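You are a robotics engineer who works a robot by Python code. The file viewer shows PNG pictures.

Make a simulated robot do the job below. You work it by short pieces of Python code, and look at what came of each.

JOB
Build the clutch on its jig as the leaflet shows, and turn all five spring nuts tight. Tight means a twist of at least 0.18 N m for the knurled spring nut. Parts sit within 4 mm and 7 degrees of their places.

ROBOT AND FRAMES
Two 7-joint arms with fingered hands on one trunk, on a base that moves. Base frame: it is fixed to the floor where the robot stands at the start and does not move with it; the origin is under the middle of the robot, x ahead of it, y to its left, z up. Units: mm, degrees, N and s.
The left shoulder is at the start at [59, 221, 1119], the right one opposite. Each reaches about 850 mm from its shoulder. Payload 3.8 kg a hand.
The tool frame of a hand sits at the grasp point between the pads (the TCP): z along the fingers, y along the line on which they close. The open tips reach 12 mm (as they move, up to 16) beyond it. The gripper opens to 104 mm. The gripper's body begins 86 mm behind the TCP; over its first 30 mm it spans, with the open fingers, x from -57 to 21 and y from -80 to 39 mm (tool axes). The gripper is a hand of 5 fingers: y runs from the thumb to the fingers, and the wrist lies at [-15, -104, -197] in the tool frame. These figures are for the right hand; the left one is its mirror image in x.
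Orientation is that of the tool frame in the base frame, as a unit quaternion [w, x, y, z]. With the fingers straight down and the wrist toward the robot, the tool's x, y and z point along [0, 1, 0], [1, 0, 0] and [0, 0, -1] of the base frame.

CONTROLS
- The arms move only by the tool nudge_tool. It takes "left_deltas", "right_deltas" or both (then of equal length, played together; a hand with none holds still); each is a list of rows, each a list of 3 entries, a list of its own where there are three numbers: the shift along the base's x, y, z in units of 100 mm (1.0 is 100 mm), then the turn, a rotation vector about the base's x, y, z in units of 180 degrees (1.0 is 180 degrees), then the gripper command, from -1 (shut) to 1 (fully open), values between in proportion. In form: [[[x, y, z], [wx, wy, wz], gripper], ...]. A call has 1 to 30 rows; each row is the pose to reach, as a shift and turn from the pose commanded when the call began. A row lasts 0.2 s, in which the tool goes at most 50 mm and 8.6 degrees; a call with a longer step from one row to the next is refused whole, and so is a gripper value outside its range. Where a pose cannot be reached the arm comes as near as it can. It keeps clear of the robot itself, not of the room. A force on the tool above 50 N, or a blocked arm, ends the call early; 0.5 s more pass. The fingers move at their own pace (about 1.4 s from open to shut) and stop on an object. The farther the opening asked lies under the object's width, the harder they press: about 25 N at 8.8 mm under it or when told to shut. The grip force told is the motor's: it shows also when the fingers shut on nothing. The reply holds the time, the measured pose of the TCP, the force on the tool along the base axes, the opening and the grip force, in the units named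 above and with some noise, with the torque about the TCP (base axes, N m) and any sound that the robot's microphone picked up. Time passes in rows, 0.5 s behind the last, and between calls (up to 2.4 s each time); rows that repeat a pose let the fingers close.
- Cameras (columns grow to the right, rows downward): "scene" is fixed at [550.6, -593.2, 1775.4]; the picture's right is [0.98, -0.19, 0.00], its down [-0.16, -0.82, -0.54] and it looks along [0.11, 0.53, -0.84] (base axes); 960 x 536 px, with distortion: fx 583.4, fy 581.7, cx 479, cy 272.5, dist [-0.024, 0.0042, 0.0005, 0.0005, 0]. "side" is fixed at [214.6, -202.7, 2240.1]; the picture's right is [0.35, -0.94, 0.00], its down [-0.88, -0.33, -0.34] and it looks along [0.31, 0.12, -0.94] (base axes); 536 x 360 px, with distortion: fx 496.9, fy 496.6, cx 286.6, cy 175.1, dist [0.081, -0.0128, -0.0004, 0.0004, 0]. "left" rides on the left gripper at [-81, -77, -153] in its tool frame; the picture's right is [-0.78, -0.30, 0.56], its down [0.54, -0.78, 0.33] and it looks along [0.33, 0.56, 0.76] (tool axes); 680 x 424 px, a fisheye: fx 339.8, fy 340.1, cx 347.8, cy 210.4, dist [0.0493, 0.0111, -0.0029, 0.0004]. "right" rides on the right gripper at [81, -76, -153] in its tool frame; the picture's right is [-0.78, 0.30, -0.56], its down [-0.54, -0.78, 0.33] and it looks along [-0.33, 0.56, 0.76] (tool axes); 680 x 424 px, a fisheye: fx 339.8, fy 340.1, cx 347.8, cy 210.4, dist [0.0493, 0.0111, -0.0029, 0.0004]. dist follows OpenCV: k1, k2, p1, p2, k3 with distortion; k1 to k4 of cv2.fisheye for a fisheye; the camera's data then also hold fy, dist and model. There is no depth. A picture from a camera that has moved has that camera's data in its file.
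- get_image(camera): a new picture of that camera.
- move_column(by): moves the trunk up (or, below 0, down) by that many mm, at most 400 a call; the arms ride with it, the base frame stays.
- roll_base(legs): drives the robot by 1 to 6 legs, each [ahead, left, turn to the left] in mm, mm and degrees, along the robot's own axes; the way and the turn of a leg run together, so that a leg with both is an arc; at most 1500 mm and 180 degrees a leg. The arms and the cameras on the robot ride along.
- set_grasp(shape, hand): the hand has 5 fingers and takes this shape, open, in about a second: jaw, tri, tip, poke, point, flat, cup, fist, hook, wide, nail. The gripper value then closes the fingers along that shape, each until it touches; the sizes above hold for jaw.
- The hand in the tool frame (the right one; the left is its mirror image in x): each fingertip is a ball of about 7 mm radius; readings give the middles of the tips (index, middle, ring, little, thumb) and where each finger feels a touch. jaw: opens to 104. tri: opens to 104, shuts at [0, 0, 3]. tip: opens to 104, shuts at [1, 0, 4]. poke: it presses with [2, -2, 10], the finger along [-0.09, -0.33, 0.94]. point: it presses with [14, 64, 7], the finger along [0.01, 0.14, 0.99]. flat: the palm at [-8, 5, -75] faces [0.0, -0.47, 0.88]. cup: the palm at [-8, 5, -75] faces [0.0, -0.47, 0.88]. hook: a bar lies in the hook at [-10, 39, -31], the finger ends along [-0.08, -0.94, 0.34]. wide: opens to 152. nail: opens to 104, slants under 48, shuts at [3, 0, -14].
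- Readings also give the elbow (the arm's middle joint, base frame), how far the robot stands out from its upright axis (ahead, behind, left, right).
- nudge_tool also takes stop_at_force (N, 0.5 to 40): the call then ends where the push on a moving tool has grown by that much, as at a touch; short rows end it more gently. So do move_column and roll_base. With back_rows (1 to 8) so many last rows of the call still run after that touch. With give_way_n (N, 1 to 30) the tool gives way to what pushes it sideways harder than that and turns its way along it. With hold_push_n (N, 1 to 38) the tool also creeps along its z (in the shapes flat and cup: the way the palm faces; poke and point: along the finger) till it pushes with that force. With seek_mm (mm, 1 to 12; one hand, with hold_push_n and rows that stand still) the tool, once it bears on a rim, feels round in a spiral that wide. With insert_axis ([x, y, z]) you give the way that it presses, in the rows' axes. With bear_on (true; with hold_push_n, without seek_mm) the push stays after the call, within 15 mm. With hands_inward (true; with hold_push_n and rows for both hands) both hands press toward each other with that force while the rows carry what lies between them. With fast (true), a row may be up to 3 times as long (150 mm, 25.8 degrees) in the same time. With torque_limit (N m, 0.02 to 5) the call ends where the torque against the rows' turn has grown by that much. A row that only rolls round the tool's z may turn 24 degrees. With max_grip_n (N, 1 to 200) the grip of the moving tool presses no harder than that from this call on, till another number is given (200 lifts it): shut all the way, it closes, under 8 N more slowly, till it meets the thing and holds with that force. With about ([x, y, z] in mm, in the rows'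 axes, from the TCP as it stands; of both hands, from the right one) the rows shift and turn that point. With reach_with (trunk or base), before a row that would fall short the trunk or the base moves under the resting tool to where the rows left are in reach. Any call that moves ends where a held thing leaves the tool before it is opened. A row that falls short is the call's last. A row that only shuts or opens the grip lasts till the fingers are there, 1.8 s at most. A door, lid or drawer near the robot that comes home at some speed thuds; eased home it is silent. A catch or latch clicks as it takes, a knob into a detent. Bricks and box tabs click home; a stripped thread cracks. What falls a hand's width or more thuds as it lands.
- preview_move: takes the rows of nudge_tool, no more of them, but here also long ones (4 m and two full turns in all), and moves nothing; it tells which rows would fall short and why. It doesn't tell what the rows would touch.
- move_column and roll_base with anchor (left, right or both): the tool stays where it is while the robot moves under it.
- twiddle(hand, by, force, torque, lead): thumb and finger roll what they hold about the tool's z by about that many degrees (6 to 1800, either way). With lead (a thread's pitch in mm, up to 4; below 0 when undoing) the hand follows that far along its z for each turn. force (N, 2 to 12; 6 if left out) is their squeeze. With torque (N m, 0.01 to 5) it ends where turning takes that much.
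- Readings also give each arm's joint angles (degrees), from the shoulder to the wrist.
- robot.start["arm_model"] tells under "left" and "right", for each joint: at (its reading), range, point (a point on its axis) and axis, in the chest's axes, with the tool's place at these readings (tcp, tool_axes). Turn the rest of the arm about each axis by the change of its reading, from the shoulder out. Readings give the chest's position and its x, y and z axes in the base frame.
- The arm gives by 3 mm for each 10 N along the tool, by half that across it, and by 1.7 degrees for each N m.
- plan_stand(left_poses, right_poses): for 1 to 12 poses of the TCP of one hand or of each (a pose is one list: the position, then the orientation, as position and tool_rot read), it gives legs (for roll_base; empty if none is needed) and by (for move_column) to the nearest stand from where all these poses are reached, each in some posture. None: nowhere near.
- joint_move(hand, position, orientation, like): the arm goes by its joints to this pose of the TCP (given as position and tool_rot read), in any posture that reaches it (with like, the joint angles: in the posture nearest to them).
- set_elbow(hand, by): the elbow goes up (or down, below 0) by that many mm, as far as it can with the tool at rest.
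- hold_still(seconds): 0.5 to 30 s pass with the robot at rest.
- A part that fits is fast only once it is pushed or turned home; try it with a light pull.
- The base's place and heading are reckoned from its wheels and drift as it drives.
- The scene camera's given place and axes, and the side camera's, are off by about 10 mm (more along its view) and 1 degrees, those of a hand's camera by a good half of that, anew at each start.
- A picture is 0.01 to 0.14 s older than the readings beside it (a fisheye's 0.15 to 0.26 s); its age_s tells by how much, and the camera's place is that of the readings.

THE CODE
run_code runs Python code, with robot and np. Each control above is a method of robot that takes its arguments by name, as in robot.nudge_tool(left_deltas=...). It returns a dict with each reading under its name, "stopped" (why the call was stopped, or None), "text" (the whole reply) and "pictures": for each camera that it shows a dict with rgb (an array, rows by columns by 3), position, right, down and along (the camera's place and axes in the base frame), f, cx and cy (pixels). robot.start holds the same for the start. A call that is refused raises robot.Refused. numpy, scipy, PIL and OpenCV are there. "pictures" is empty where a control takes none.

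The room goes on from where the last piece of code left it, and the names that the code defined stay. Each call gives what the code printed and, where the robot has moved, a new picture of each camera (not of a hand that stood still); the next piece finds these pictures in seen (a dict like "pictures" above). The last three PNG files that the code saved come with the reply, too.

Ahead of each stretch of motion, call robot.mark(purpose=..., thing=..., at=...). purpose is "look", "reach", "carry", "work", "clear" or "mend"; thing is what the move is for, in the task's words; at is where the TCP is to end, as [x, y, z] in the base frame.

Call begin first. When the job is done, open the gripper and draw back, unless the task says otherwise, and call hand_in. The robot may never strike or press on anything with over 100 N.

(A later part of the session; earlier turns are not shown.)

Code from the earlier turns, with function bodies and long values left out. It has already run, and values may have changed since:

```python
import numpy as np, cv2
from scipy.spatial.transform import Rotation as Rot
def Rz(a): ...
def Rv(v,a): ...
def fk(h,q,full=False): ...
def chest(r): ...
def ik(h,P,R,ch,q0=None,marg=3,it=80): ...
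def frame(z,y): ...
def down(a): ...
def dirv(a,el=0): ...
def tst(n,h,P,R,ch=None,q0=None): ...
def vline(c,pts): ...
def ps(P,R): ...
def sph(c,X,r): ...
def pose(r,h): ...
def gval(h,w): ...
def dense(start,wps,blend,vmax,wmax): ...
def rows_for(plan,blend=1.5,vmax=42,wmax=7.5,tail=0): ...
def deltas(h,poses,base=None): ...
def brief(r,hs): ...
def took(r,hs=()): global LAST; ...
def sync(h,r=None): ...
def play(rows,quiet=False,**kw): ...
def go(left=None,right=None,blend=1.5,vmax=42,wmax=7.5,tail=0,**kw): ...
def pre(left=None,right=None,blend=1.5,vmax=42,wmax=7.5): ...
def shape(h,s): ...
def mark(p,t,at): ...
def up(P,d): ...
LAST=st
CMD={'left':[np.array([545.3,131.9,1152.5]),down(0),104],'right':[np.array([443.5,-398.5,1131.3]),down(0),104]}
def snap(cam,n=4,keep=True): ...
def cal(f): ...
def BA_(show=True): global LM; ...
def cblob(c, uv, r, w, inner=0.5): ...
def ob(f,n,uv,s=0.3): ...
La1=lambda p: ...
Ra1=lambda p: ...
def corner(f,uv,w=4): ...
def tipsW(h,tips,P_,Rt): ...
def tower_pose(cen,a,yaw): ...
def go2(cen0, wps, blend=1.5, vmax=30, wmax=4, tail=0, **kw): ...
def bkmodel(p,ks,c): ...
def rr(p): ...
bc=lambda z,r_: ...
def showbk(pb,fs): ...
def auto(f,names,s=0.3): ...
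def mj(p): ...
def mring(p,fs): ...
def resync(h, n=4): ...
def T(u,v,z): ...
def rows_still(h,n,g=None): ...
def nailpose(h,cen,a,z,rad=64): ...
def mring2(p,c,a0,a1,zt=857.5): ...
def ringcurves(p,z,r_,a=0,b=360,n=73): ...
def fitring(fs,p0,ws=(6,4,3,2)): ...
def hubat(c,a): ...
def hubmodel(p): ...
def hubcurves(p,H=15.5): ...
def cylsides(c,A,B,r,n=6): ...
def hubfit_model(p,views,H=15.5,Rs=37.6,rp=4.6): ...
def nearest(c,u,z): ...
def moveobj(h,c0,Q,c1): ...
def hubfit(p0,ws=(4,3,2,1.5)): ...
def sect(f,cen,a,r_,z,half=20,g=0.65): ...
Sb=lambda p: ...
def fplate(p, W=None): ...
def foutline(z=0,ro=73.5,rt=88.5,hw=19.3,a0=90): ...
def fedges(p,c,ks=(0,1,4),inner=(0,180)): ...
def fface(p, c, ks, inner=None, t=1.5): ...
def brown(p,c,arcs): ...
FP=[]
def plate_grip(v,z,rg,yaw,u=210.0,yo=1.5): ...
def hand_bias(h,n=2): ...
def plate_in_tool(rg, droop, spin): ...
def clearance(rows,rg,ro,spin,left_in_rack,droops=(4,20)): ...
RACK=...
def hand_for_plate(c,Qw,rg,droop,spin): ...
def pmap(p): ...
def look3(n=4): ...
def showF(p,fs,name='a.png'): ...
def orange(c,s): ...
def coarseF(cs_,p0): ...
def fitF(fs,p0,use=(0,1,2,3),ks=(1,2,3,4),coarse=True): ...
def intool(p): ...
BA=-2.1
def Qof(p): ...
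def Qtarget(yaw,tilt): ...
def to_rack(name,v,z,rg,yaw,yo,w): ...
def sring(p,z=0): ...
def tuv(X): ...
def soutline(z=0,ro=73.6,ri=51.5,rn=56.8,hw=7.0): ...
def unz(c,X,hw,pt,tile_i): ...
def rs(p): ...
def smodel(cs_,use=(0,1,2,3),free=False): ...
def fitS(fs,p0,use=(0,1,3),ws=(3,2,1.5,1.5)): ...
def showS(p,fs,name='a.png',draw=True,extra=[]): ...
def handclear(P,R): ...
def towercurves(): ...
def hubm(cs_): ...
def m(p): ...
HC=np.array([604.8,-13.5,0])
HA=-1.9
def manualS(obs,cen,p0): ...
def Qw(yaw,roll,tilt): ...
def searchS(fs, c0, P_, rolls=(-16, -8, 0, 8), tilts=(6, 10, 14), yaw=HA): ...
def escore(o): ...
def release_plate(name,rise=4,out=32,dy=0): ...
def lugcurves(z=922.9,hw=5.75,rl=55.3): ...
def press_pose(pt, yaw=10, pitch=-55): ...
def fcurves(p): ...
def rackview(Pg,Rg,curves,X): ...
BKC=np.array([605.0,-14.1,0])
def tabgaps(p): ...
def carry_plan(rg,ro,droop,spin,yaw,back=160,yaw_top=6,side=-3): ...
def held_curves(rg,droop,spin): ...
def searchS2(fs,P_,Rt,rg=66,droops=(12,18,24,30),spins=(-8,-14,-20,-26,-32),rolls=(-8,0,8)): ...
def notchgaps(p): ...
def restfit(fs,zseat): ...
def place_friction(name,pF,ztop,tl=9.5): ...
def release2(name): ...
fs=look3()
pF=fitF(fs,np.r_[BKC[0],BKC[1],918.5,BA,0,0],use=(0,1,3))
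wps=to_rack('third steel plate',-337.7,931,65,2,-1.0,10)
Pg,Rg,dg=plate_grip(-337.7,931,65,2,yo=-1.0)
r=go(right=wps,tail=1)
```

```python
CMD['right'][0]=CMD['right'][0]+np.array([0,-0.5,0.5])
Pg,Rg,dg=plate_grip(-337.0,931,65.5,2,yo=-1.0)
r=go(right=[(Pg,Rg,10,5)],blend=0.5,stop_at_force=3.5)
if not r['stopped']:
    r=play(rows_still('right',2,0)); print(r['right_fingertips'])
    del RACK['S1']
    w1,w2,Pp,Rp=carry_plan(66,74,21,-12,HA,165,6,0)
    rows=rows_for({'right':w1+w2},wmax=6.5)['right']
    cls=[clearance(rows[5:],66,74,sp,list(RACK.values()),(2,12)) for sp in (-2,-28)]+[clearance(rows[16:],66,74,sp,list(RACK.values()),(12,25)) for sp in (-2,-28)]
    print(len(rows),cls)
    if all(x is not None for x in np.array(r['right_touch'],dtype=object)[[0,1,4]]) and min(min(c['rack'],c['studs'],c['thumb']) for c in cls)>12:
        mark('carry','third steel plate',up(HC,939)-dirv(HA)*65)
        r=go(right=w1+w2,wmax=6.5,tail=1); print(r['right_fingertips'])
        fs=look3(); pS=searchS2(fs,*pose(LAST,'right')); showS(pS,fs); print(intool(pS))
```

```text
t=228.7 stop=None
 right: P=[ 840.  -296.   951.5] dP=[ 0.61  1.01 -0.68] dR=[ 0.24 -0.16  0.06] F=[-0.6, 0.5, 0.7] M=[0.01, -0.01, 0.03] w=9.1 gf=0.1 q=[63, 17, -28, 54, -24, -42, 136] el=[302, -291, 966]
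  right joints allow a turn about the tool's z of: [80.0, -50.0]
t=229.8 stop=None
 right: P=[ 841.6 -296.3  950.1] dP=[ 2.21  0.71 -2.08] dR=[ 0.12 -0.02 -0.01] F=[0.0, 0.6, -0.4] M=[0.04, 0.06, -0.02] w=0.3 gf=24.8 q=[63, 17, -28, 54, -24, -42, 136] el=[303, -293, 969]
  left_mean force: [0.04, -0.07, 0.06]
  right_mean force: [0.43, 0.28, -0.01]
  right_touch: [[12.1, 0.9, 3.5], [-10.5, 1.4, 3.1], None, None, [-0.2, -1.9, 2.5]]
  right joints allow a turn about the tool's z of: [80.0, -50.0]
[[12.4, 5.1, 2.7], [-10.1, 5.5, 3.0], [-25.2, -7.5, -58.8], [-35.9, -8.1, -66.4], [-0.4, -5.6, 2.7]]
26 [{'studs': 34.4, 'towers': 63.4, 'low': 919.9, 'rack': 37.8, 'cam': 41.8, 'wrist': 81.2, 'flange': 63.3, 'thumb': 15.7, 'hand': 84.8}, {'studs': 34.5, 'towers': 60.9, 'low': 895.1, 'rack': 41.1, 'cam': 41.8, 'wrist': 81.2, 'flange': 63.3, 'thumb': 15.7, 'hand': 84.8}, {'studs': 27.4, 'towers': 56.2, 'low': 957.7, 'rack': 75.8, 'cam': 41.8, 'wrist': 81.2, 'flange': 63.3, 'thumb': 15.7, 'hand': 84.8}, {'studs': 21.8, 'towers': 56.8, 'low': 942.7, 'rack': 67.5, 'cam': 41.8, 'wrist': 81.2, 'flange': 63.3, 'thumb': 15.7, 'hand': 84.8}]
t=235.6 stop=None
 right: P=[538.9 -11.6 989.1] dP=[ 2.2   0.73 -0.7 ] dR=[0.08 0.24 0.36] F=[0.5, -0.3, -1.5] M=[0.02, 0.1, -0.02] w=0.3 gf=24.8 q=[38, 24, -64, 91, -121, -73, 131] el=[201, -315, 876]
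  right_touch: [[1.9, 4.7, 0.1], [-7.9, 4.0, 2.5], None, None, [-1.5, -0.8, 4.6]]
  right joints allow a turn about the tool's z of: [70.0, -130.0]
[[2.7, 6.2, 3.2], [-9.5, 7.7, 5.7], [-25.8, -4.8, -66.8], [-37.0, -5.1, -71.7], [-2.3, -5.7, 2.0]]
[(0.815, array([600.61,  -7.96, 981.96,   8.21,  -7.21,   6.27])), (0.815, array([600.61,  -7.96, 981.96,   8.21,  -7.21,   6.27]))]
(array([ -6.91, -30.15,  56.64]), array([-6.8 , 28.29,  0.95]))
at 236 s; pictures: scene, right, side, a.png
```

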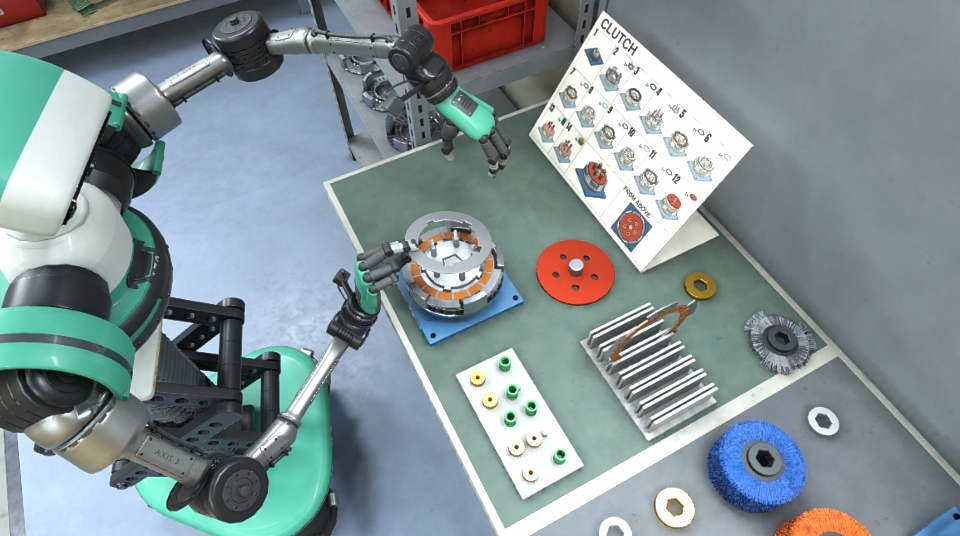

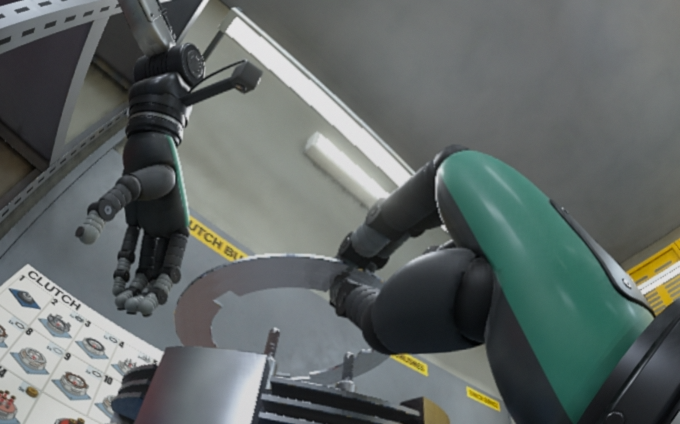

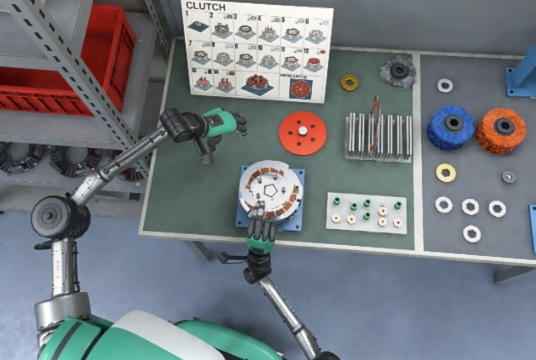

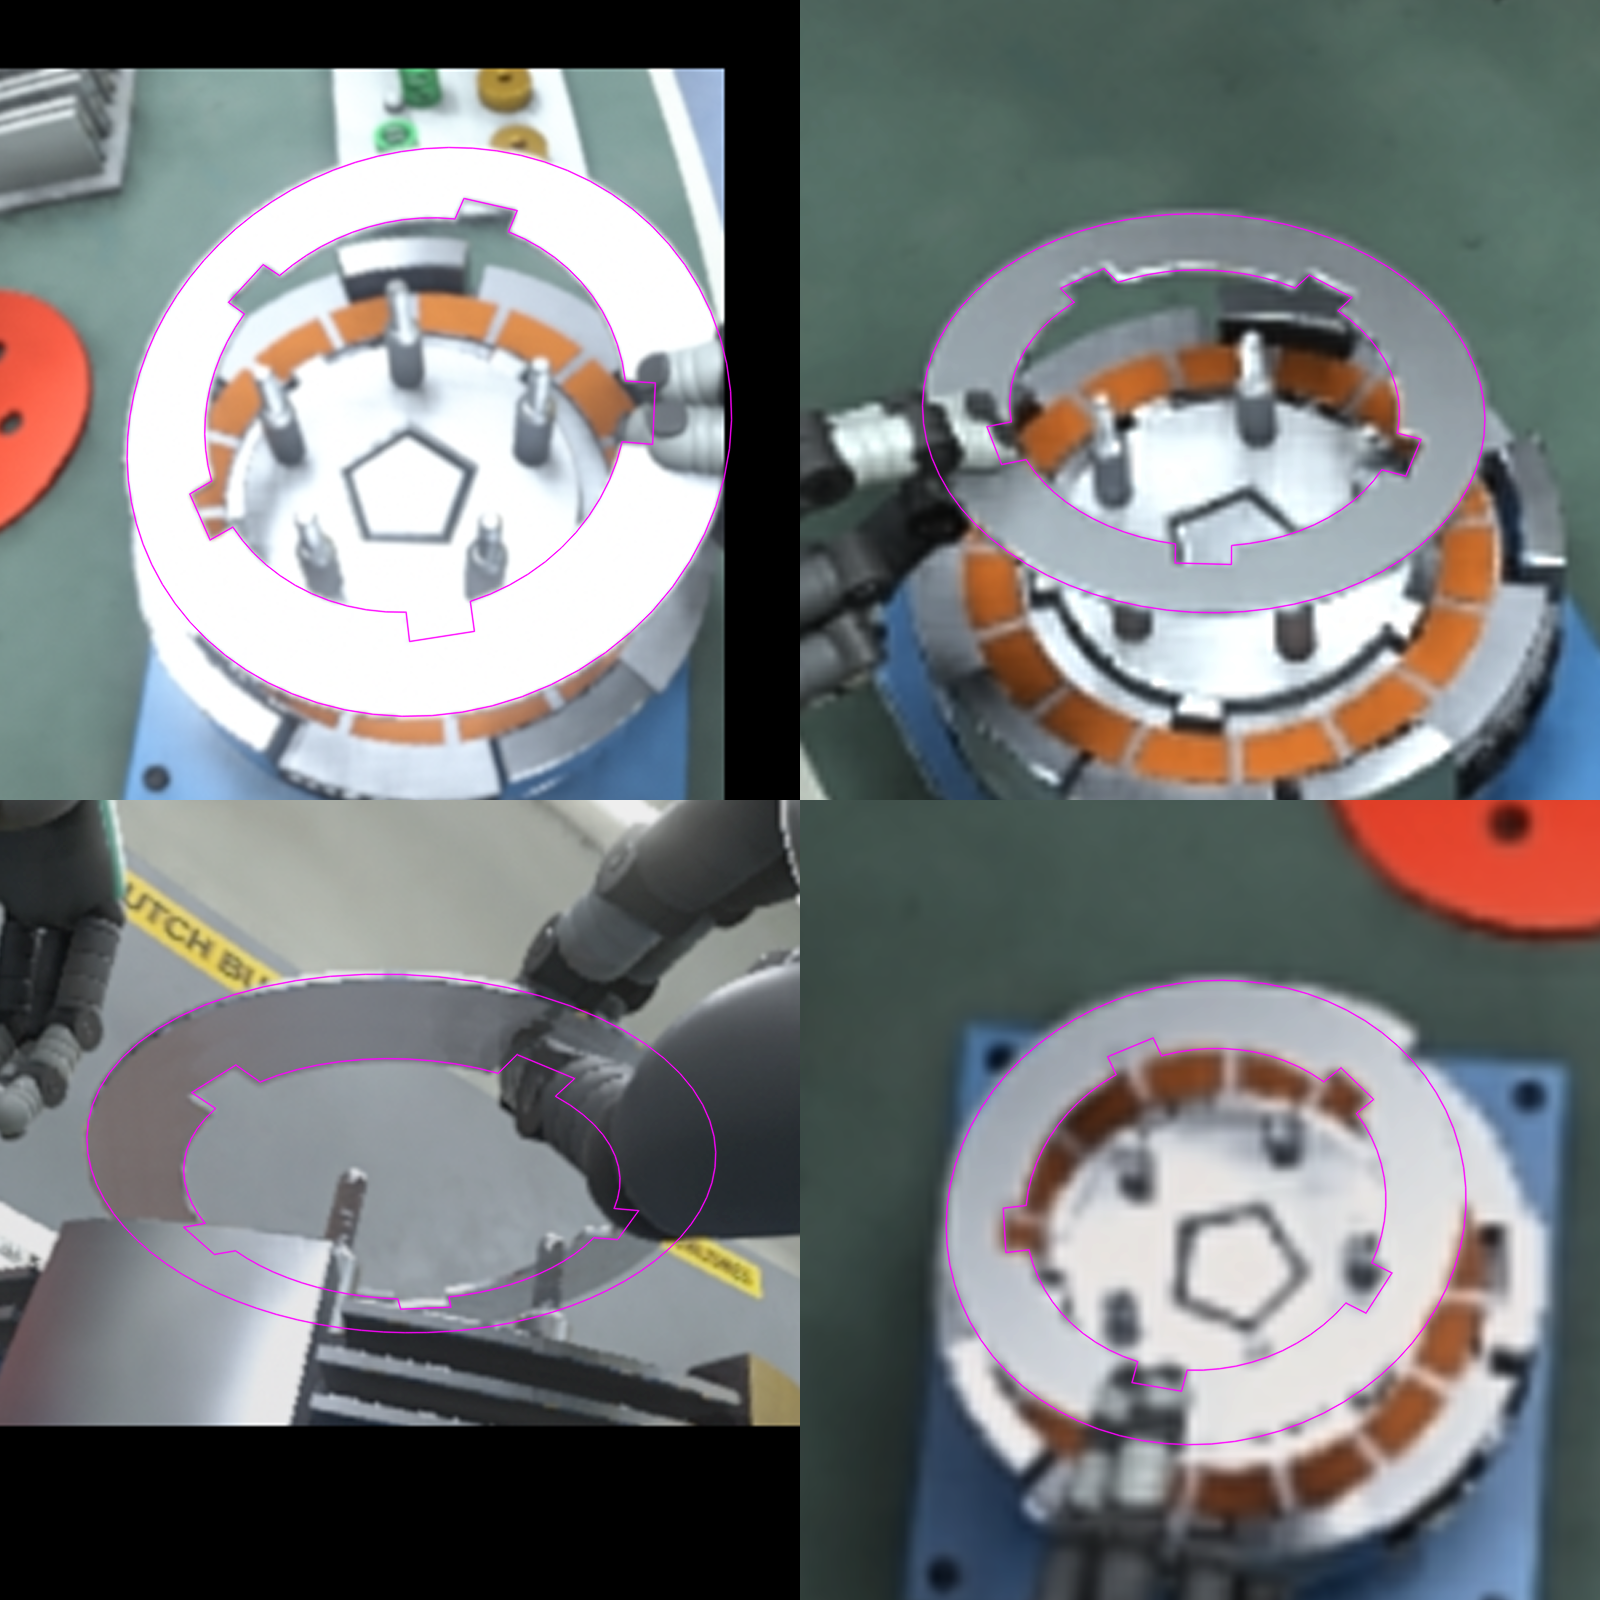

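```python
CMD['right'][0]=CMD['right'][0]+np.array([1.8,0.7,-1.0])
HC=np.array([604.6,-13.8,0]); HA=-2.1
Q1=Qw(HA,0,11)@Qof(pS).T; Q2=Qw(HA,0,20)@Qof(pS).T
P1,R1=moveobj('right',pS[:3],Q1,up(HC,980)+[1.5,0,0]); P2,R2=moveobj('right',pS[:3],Q2,up(HC,951)+dirv(HA)*4.0)
print(P1,P2,R2[2])
r=go(right=[(P1,R1,0,10),(up(P2,8),R2,0,10),(P2,R2,0,5)],wmax=3,tail=1); print(r['right_fingertips'])
fs=look3(); pS=searchS(fs,(HC[0]+4,HC[1]),CMD['right'][0],rolls=(-6,0,6),tilts=(17,20,23)); showS(pS,fs); print(intool(pS))
```

```text
[544.98  -6.62 991.4 ] [550.01  -6.77 971.82] [0.1  0.98 0.14]
t=238.5 stop=None
 right: P=[548.   -6.6 971.8] dP=[-2.01  0.17 -0.02] dR=[-0.04  0.06  0.11] F=[0.0, 0.5, -0.9] M=[-0.02, 0.02, -0.05] w=0.3 gf=25.0 q=[32, 15, -59, 94, -111, -71, 115] el=[182, -275, 852]
  right_touch: [[8.2, 5.1, 2.8], [-8.5, 1.1, 1.2], None, None, [1.2, 1.1, 3.9]]
  right joints allow a turn about the tool's z of: [90.0, -70.0]
[[8.2, 7.7, 3.9], [-10.3, 4.8, 3.2], [-25.8, -4.8, -66.8], [-37.0, -5.1, -71.7], [2.1, -3.9, 1.8]]
0.721 [608.47 -16.73 954.79 -11.3   19.22  13.86]
0.712 [608.56 -15.71 952.57  -1.84  20.88  14.35]
0.469 [605.84 -16.56 945.31   2.01   9.68  21.54]
(array([ -9.68, -24.52,  55.79]), array([ 14.13,  22.34, -13.93]))
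at 238 s; pictures: scene, right, side, a.png
```

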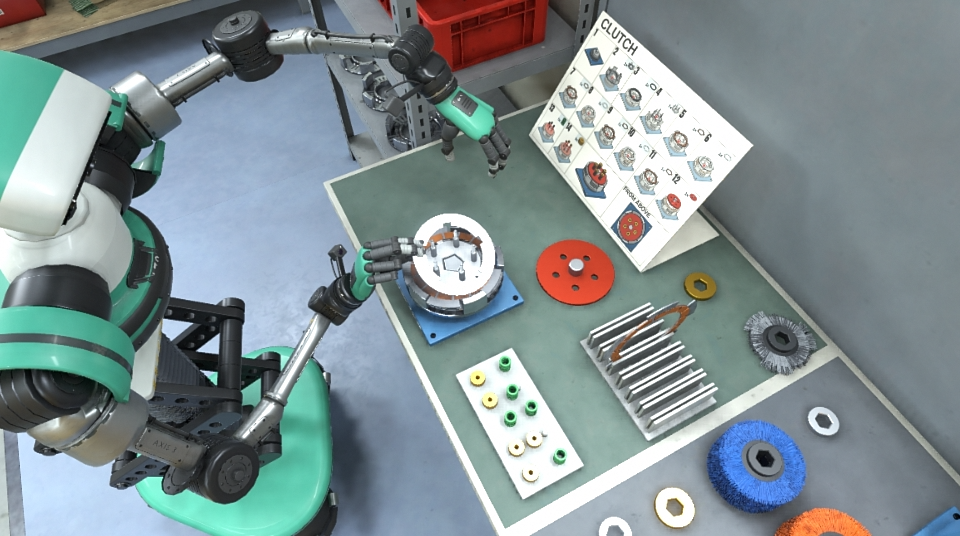

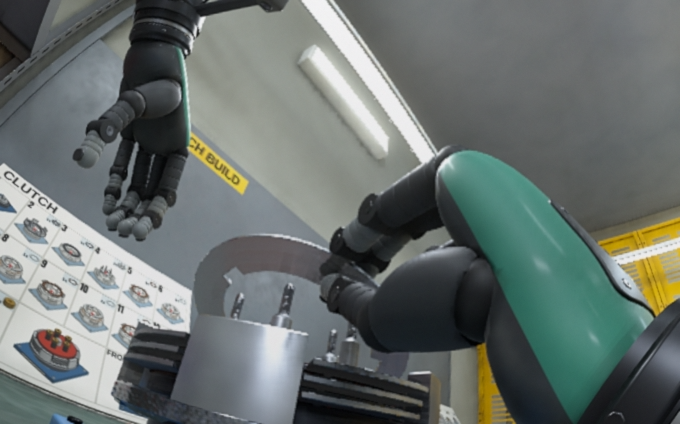

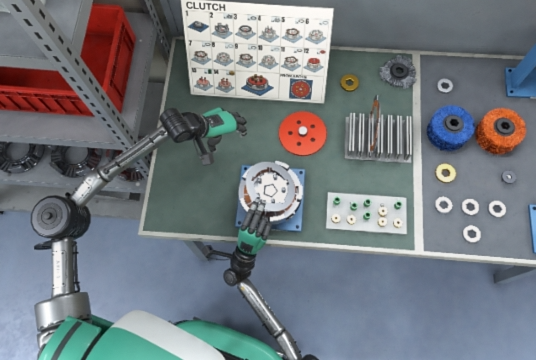

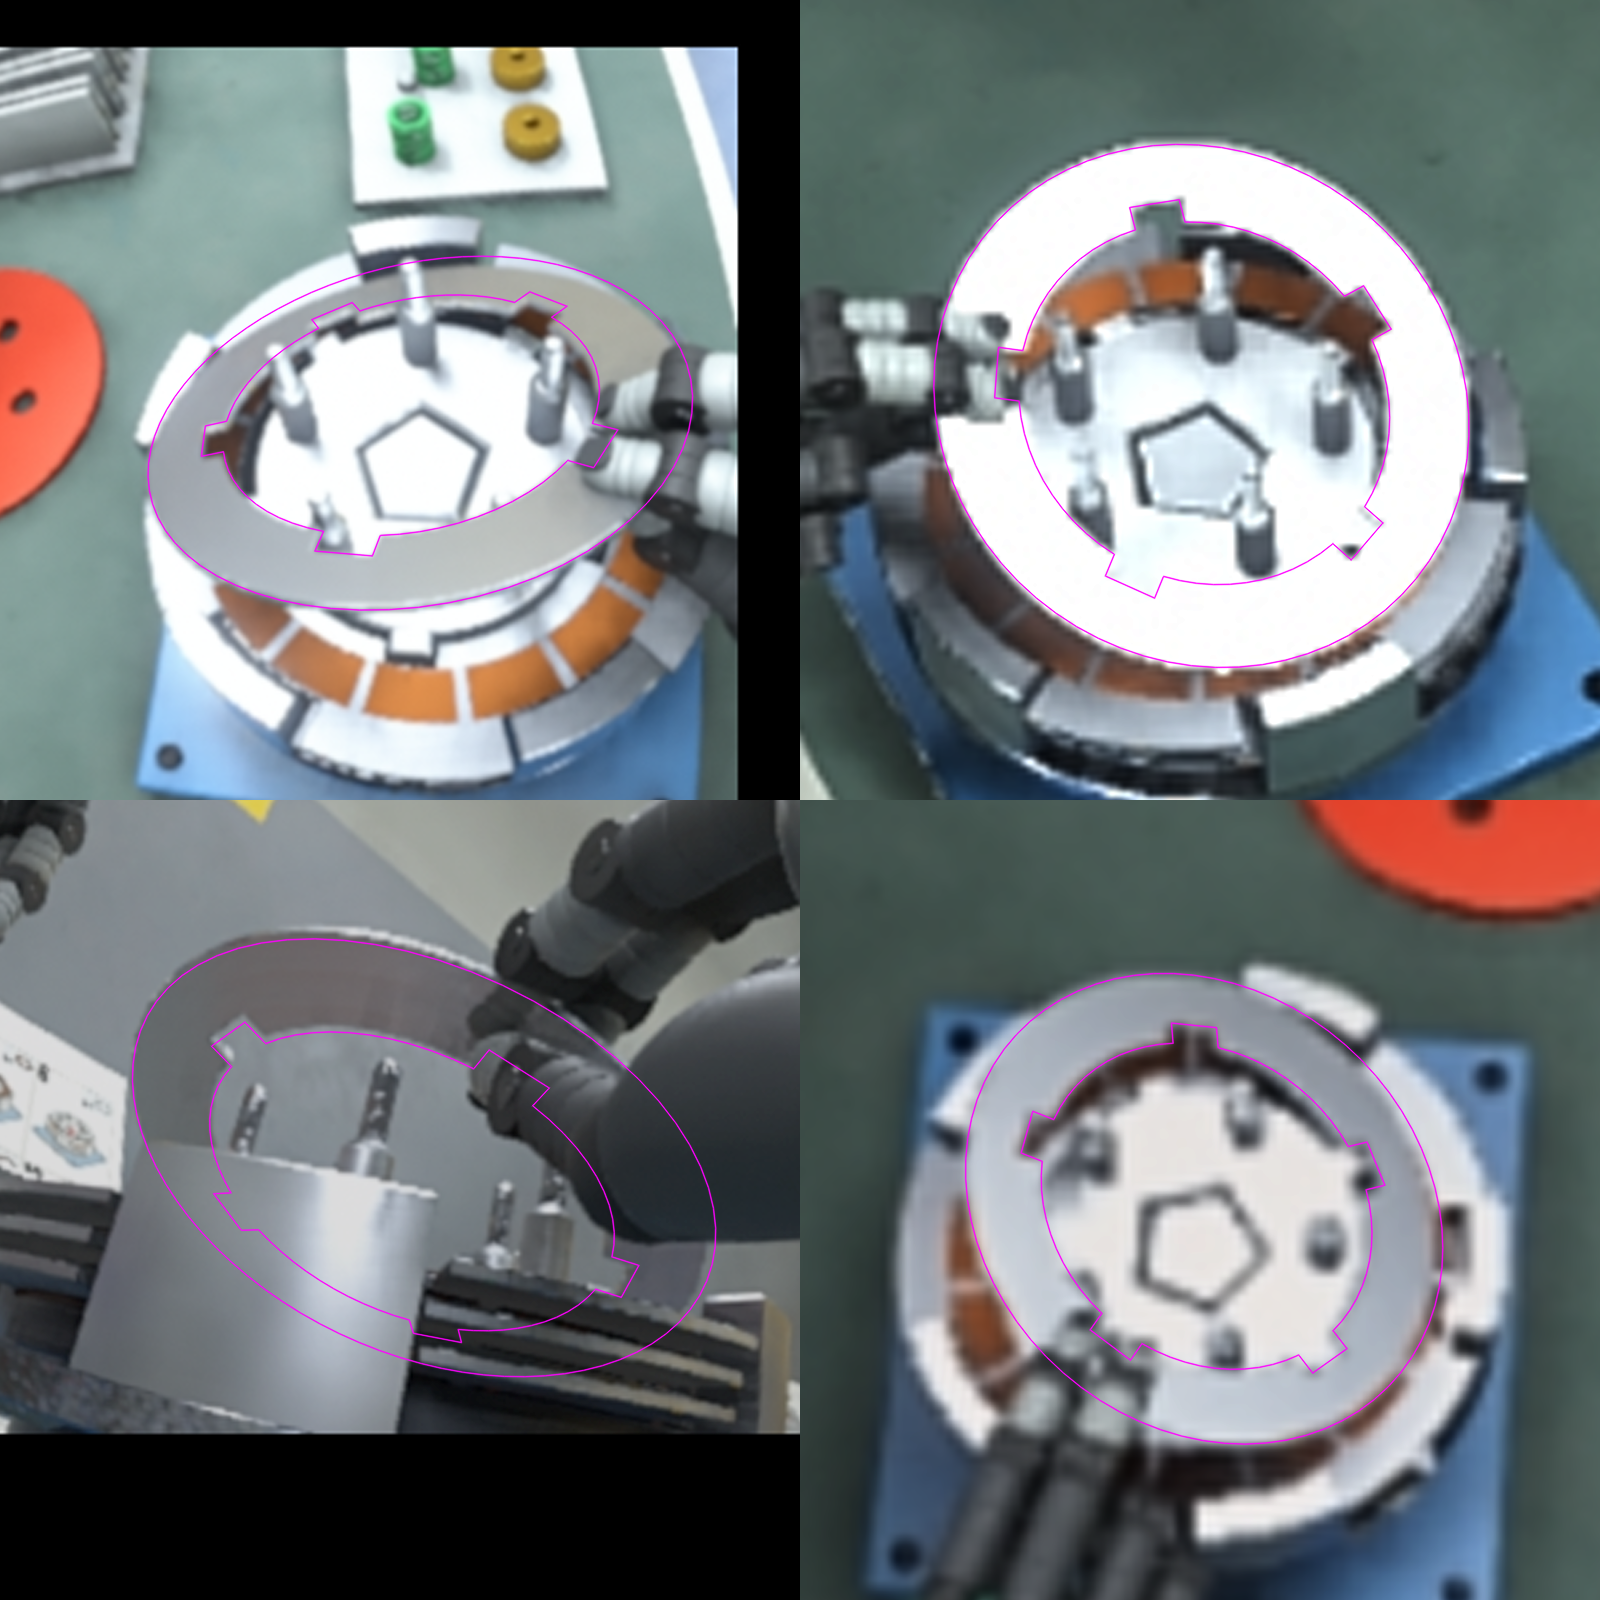

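```python
pS=fitS(fs,pS,use=(1,3),ws=(2,1.5)); print(intool(pS))
resync('right',1); CMD['right'][0]=CMD['right'][0]+[1.0,0,0]
def Qb(az,roll,tilt): return Rz(az)@Rv([0,1,0],tilt)@Rv([1,0,0],roll)
def body(p):
    e=Rot.from_matrix(Qof(p)).as_euler('ZYX',degrees=True); return np.r_[p[:3],e[0],e[2],e[1]]   # az, roll, tilt
print(body(pS))
P2,R2=moveobj('right',pS[:3],Qb(HA,7,18)@Qof(pS).T,up(HC,947.5)+dirv(HA)*3.6)
print(P2,R2[2],np.degrees(np.arctan2(R2[1,2],R2[0,2])))
r=go(right=[(P2,R2,0,4)],wmax=2.5,tail=1,stop_at_force=4); print(r['right_fingertips'])
fs=look3(); pS=searchS(fs,(HC[0]+4,HC[1]),CMD['right'][0],rolls=(-14,-7,0,7,14),tilts=(15,19)); showS(pS,fs); print(intool(pS),body(pS))
```

```text
fit [608.81 -15.16 951.59 -11.    21.31  14.26] n 377 med 0.21 inl 0.89
(array([ -8.42, -27.88,  55.58]), array([ 16.4 ,  22.65, -14.31]))
[608.81 -15.16 951.59  -8.03  18.82  17.75]
[547.9  -11.44 967.94] [-0.1   0.99  0.11] 8.408530340002322
t=240.5 stop=None
 right: P=[547.4 -11.8 968.8] dP=[-0.5  -0.36  0.86] dR=[0.04 0.07 0.29] F=[-0.9, 0.2, -1.4] M=[0.01, 0.09, 0.0] w=0.3 gf=24.9 q=[33, 28, -60, 102, -110, -59, 117] el=[178, -332, 874]
  right_touch: [[9.8, 4.9, 1.8], [-7.6, 1.0, 1.2], None, None, [1.3, 0.3, 3.9]]
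  right joints allow a turn about the tool's z of: [120.0, -60.0]
[[8.2, 7.7, 3.9], [-7.9, 4.8, 2.4], [-25.8, -4.8, -66.8], [-37.0, -5.1, -71.7], [2.1, -3.9, 1.8]]
0.816 [608.19 -12.88 947.91  -2.48   7.31  18.9 ]
0.816 [608.19 -12.88 947.91  -2.48   7.31  18.9 ]
0.816 [608.19 -12.88 947.91  -2.48   7.31  18.9 ]
(array([ -7.66, -27.43,  56.8 ]), array([ 16.26,  23.87, -13.75])) [608.19 -12.88 947.91  -1.34   6.74  19.15]
at 241 s; pictures: scene, right, side, a.png
```

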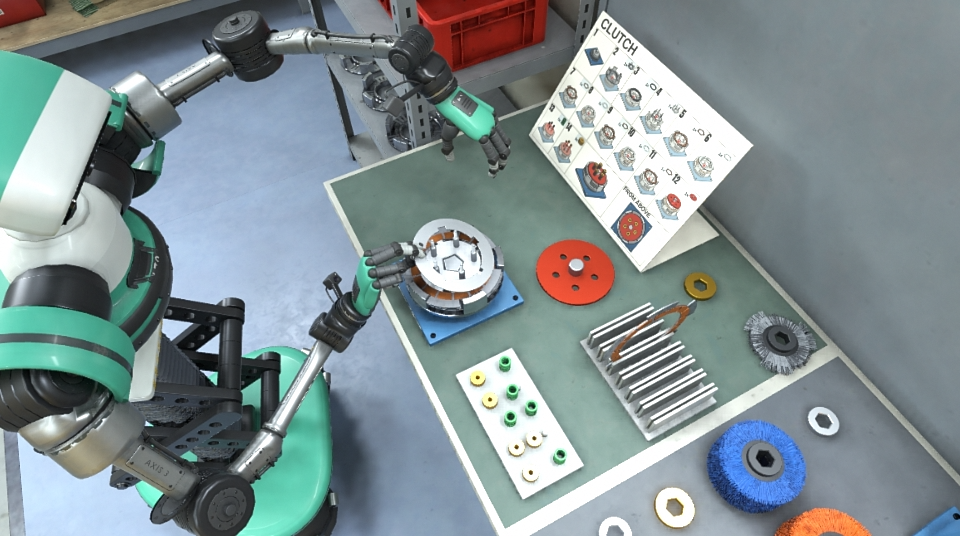

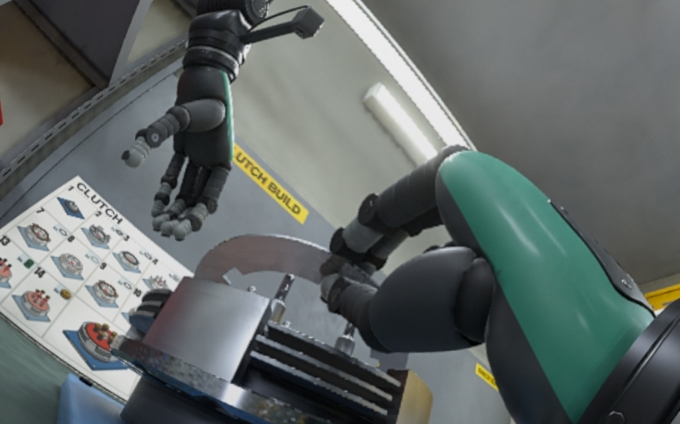

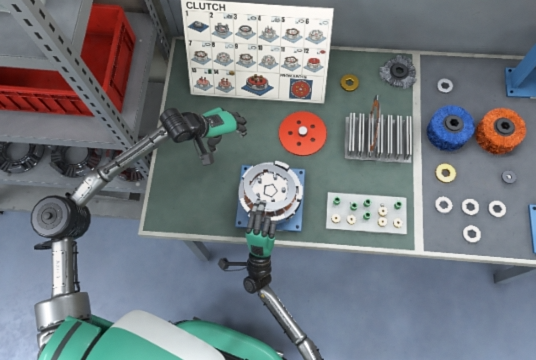

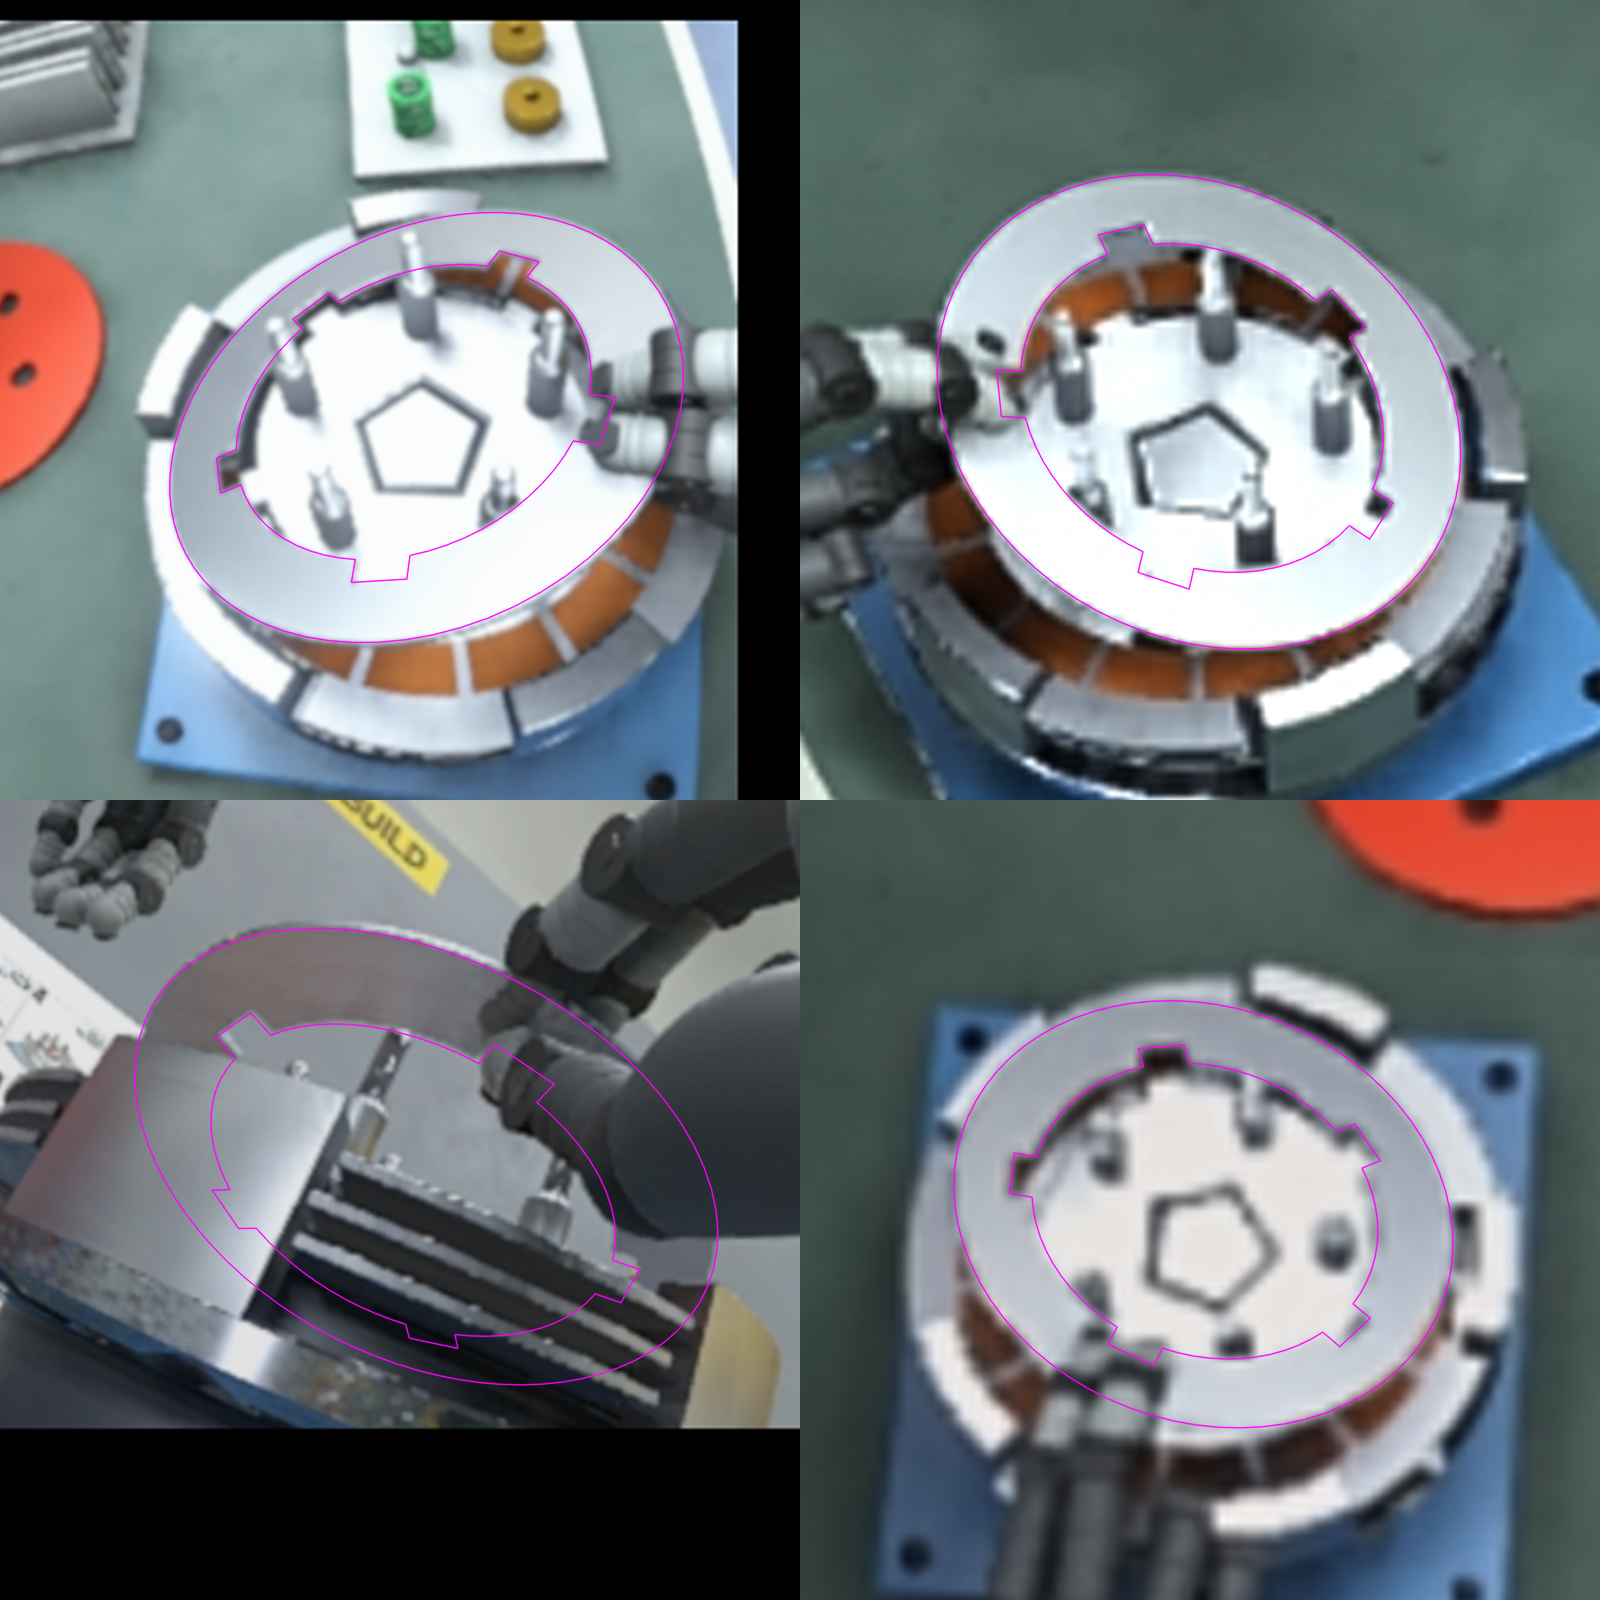

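```python
P2,R2=moveobj('right',pS[:3],Qb(HA,0.5,19.2)@Qof(pS).T,up(HC,946.3)+dirv(HA)*4.2)
r=go(right=[(P2,R2,0,2),(up(P2,-2.8),None,0,2)],wmax=2.2,blend=0.6,tail=1,stop_at_force=3); print(r['right_fingertips'])
fs=look3(); pS=searchS(fs,(HC[0]+4,HC[1]),CMD['right'][0],rolls=(-7,0,7),tilts=(18,)); showS(pS,fs); print(intool(pS),body(pS)); print(notchgaps(pS))
```

```text
t=242.2 stop=None
 right: P=[548.9 -12.8 964. ] dP=[ 0.35 -1.    0.43] dR=[ 0.55  0.08 -0.06] F=[-0.2, 0.3, -1.3] M=[0.02, 0.05, 0.0] w=0.3 gf=25.3 q=[34, 30, -61, 103, -110, -56, 116] el=[180, -347, 881]
  right_touch: [[8.4, 1.4, 2.5], [-7.3, 3.2, 3.2], None, None, [-2.0, -2.2, 3.2]]
  right joints allow a turn about the tool's z of: [140.0, -60.0]
[[8.6, 3.4, 2.9], [-8.6, 6.9, 4.2], [-25.8, -4.8, -66.8], [-37.0, -5.1, -71.7], [-2.4, -4.7, 1.8]]
0.755 [610.4  -16.15 947.34  -0.17 -12.22  17.03]
0.575 [609.32 -17.07 943.59  -1.32  -6.75  15.44]
0.567 [608.54 -18.42 933.84   1.96   1.61  18.76]
(array([-10.79, -24.26,  58.33]), array([ 1.63, 24.05, -7.98])) [610.4  -16.15 947.34  -2.05 -12.64  16.86]
[[ 36.   -0.1  -3.5 928. ]
 [108.   -4.3  -2.1 941.4]
 [180.   -8.2   2.2 963. ]
 [252.   -2.2   9.7 962.9]
 [324.    5.7   2.5 941.3]]
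at 242 s; pictures: scene, right, side, a.png
```

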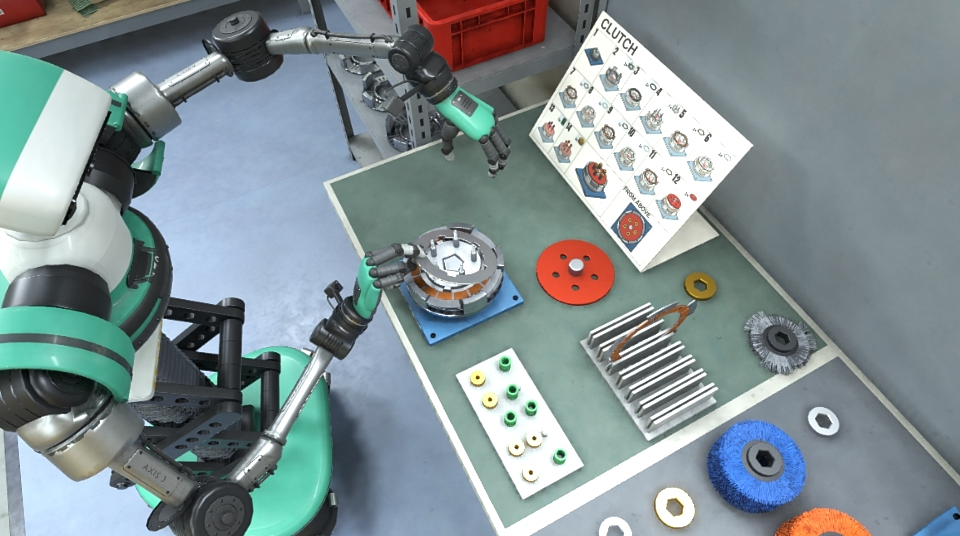

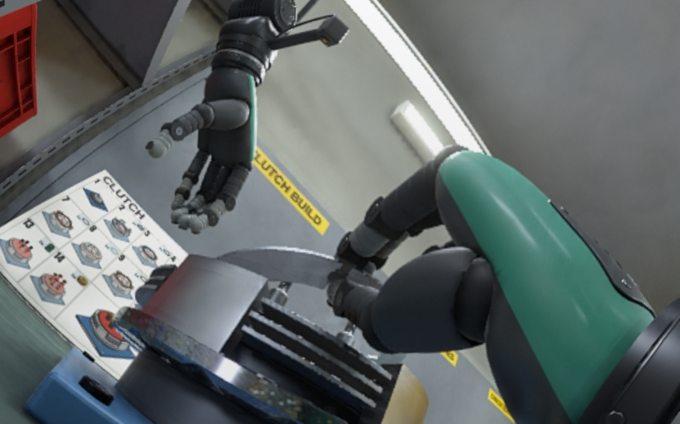

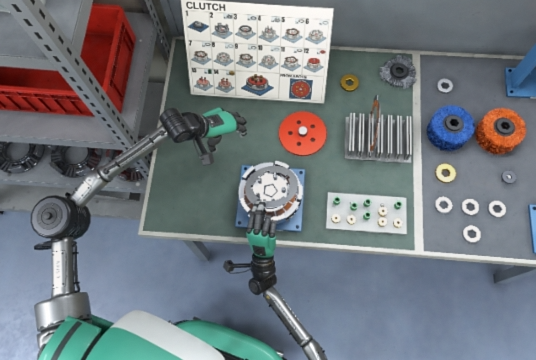

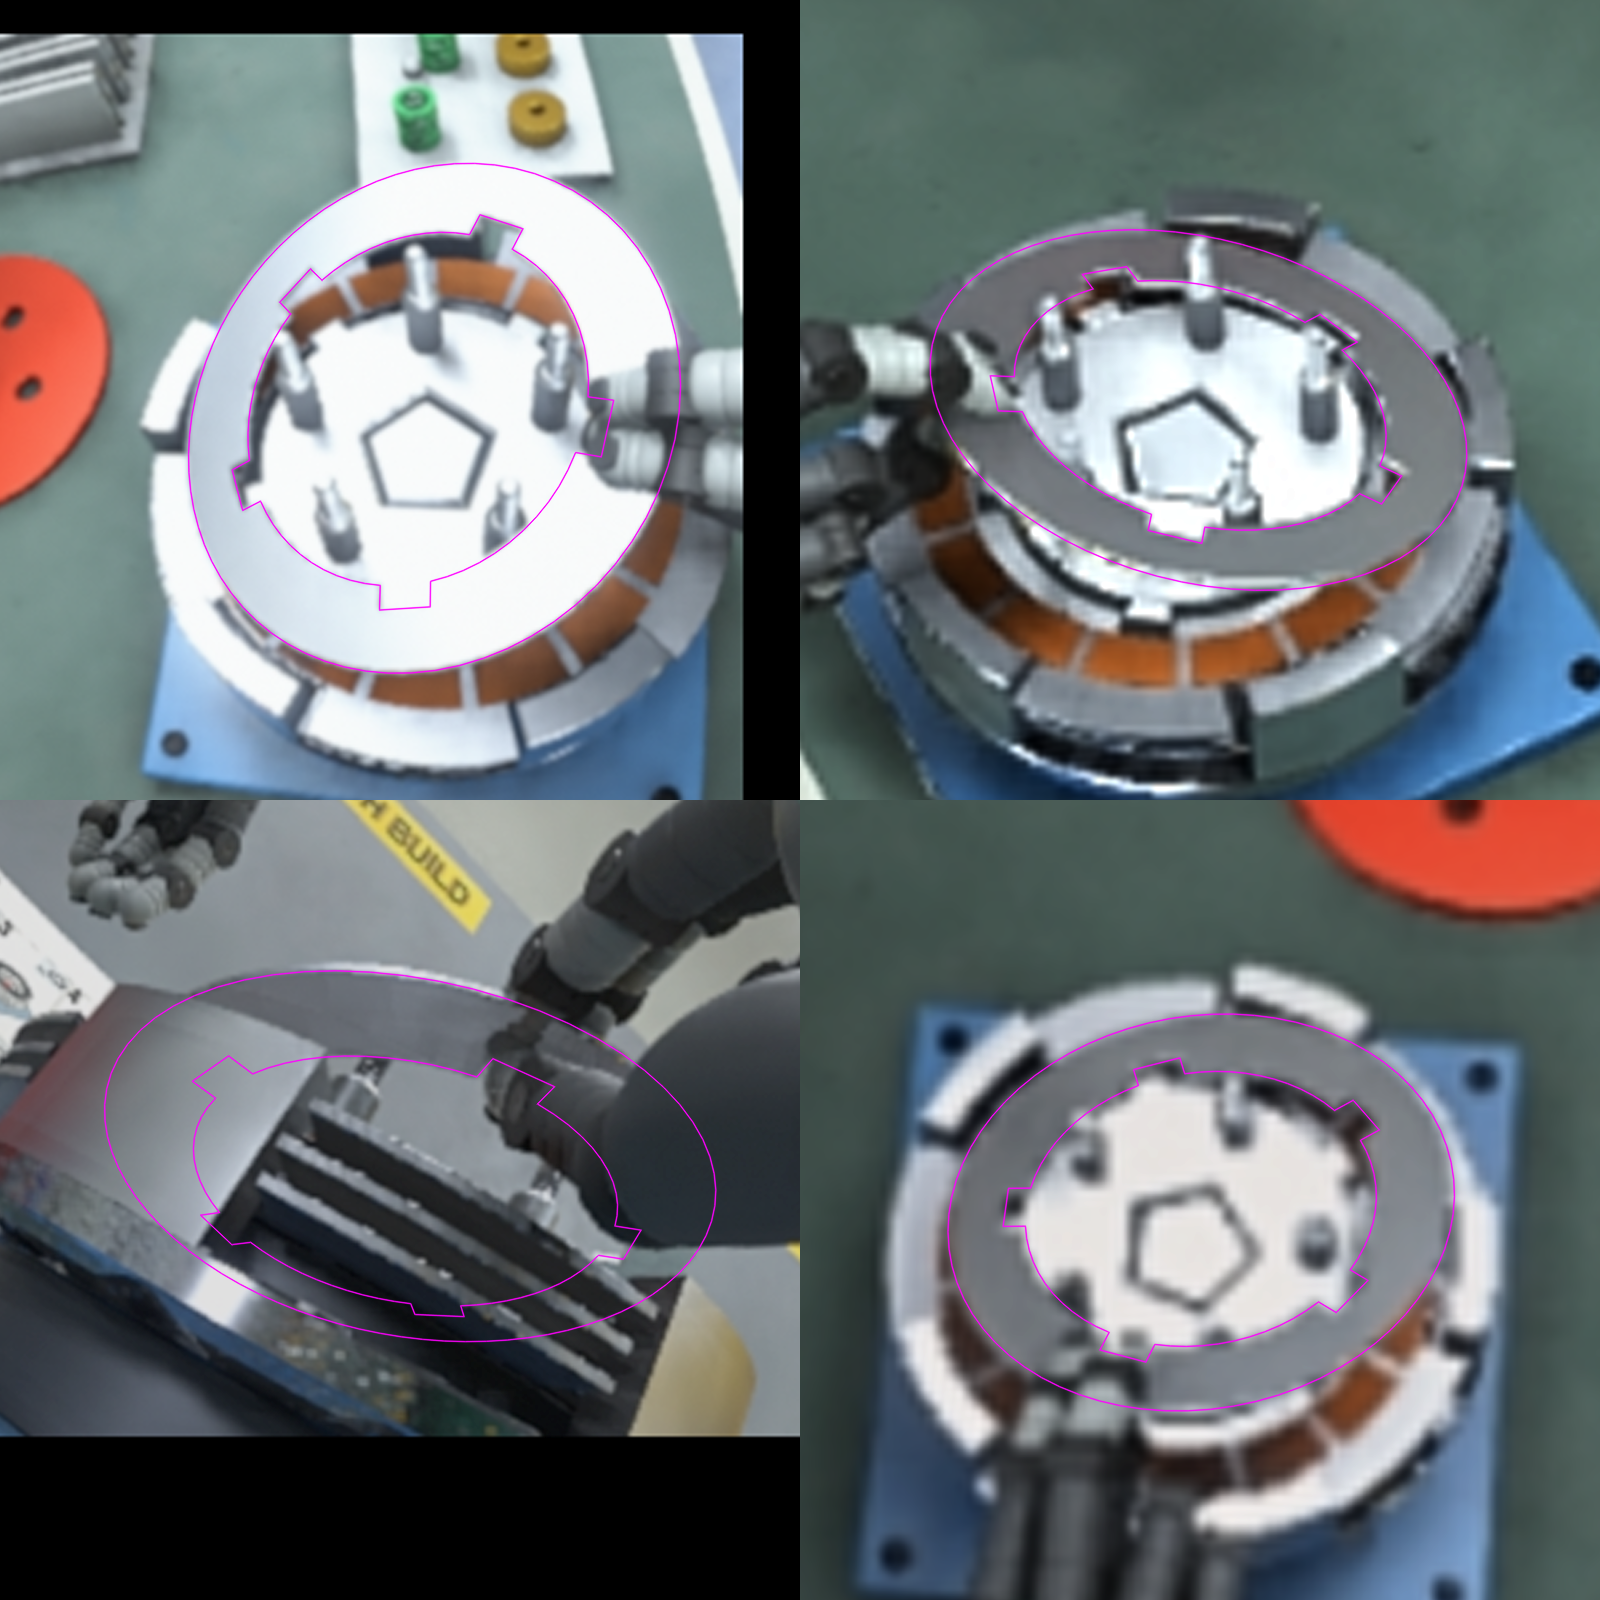

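```python
a=CMD['right'][0].copy(); R_=CMD['right'][1]; d=dirv(HA); t=dirv(HA+90)
R2=Rv(dirv(HA,-17),6)@R_
b=a+t*2.4-d*1.3
r=play({'right':[(a+t*1.2-d*0.6,Rv(dirv(HA,-17),3)@R_,0),(b,R2,0),(b,R2,0),(up(b,3)-d*1.5-t*2.0,R2,9),(up(b,3)-d*1.5-t*2.0,R2,9)]}); print(r['right_fingertips'])
fs=look3(); pS=searchS(fs,(HC[0]+4,HC[1]),up(CMD['right'][0],-6),rolls=(-7,0,7),tilts=(17,)); showS(pS,fs); print(body(pS)); print(notchgaps(pS))
def farpt(p): 
    X=pmap(p)([[73.7,0,0],[-73.7,0,0]])-HC; return np.c_[X@dirv(HA),X@dirv(HA+90),X[:,2]]
print(farpt(pS))
```

```text
t=243.7 stop=None
 right: P=[545.9 -11.8 966.5] dP=[ 0.13 -0.5  -0.07] dR=[ 0.36  0.12 -0.16] F=[-0.4, -0.3, -1.5] M=[-0.01, 0.0, 0.0] w=5.6 gf=0.0 q=[33, 27, -60, 101, -110, -60, 117] el=[179, -330, 870]
  right_touch: [None, None, None, None, [-4.3, -3.4, 5.8]]
  right joints allow a turn about the tool's z of: [120.0, -60.0]
[[6.8, 8.8, 4.1], [-10.8, 9.8, 4.1], [-25.8, -4.8, -66.8], [-37.0, -5.1, -71.7], [-3.9, -10.3, 2.6]]
0.831 [609.26 -18.18 944.2   -1.25  -0.27  18.96]
0.831 [609.26 -18.18 944.2   -1.25  -0.27  18.95]
0.637 [609.58 -14.57 938.72  -1.02   0.6   18.74]
[609.26 -18.18 944.2   -1.37  -0.71  18.95]
[[ 36.   -0.6  -4.1 929.6]
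 [108.   -5.7  -3.3 949. ]
 [180.   -7.8   4.9 961.7]
 [252.    2.1   7.6 950.2]
 [324.    4.6  -1.2 930.4]]
[[ 74.52  -3.31 920.27]
 [-64.88  -5.09 968.13]]
at 244 s; pictures: scene, right, side, a.png
```

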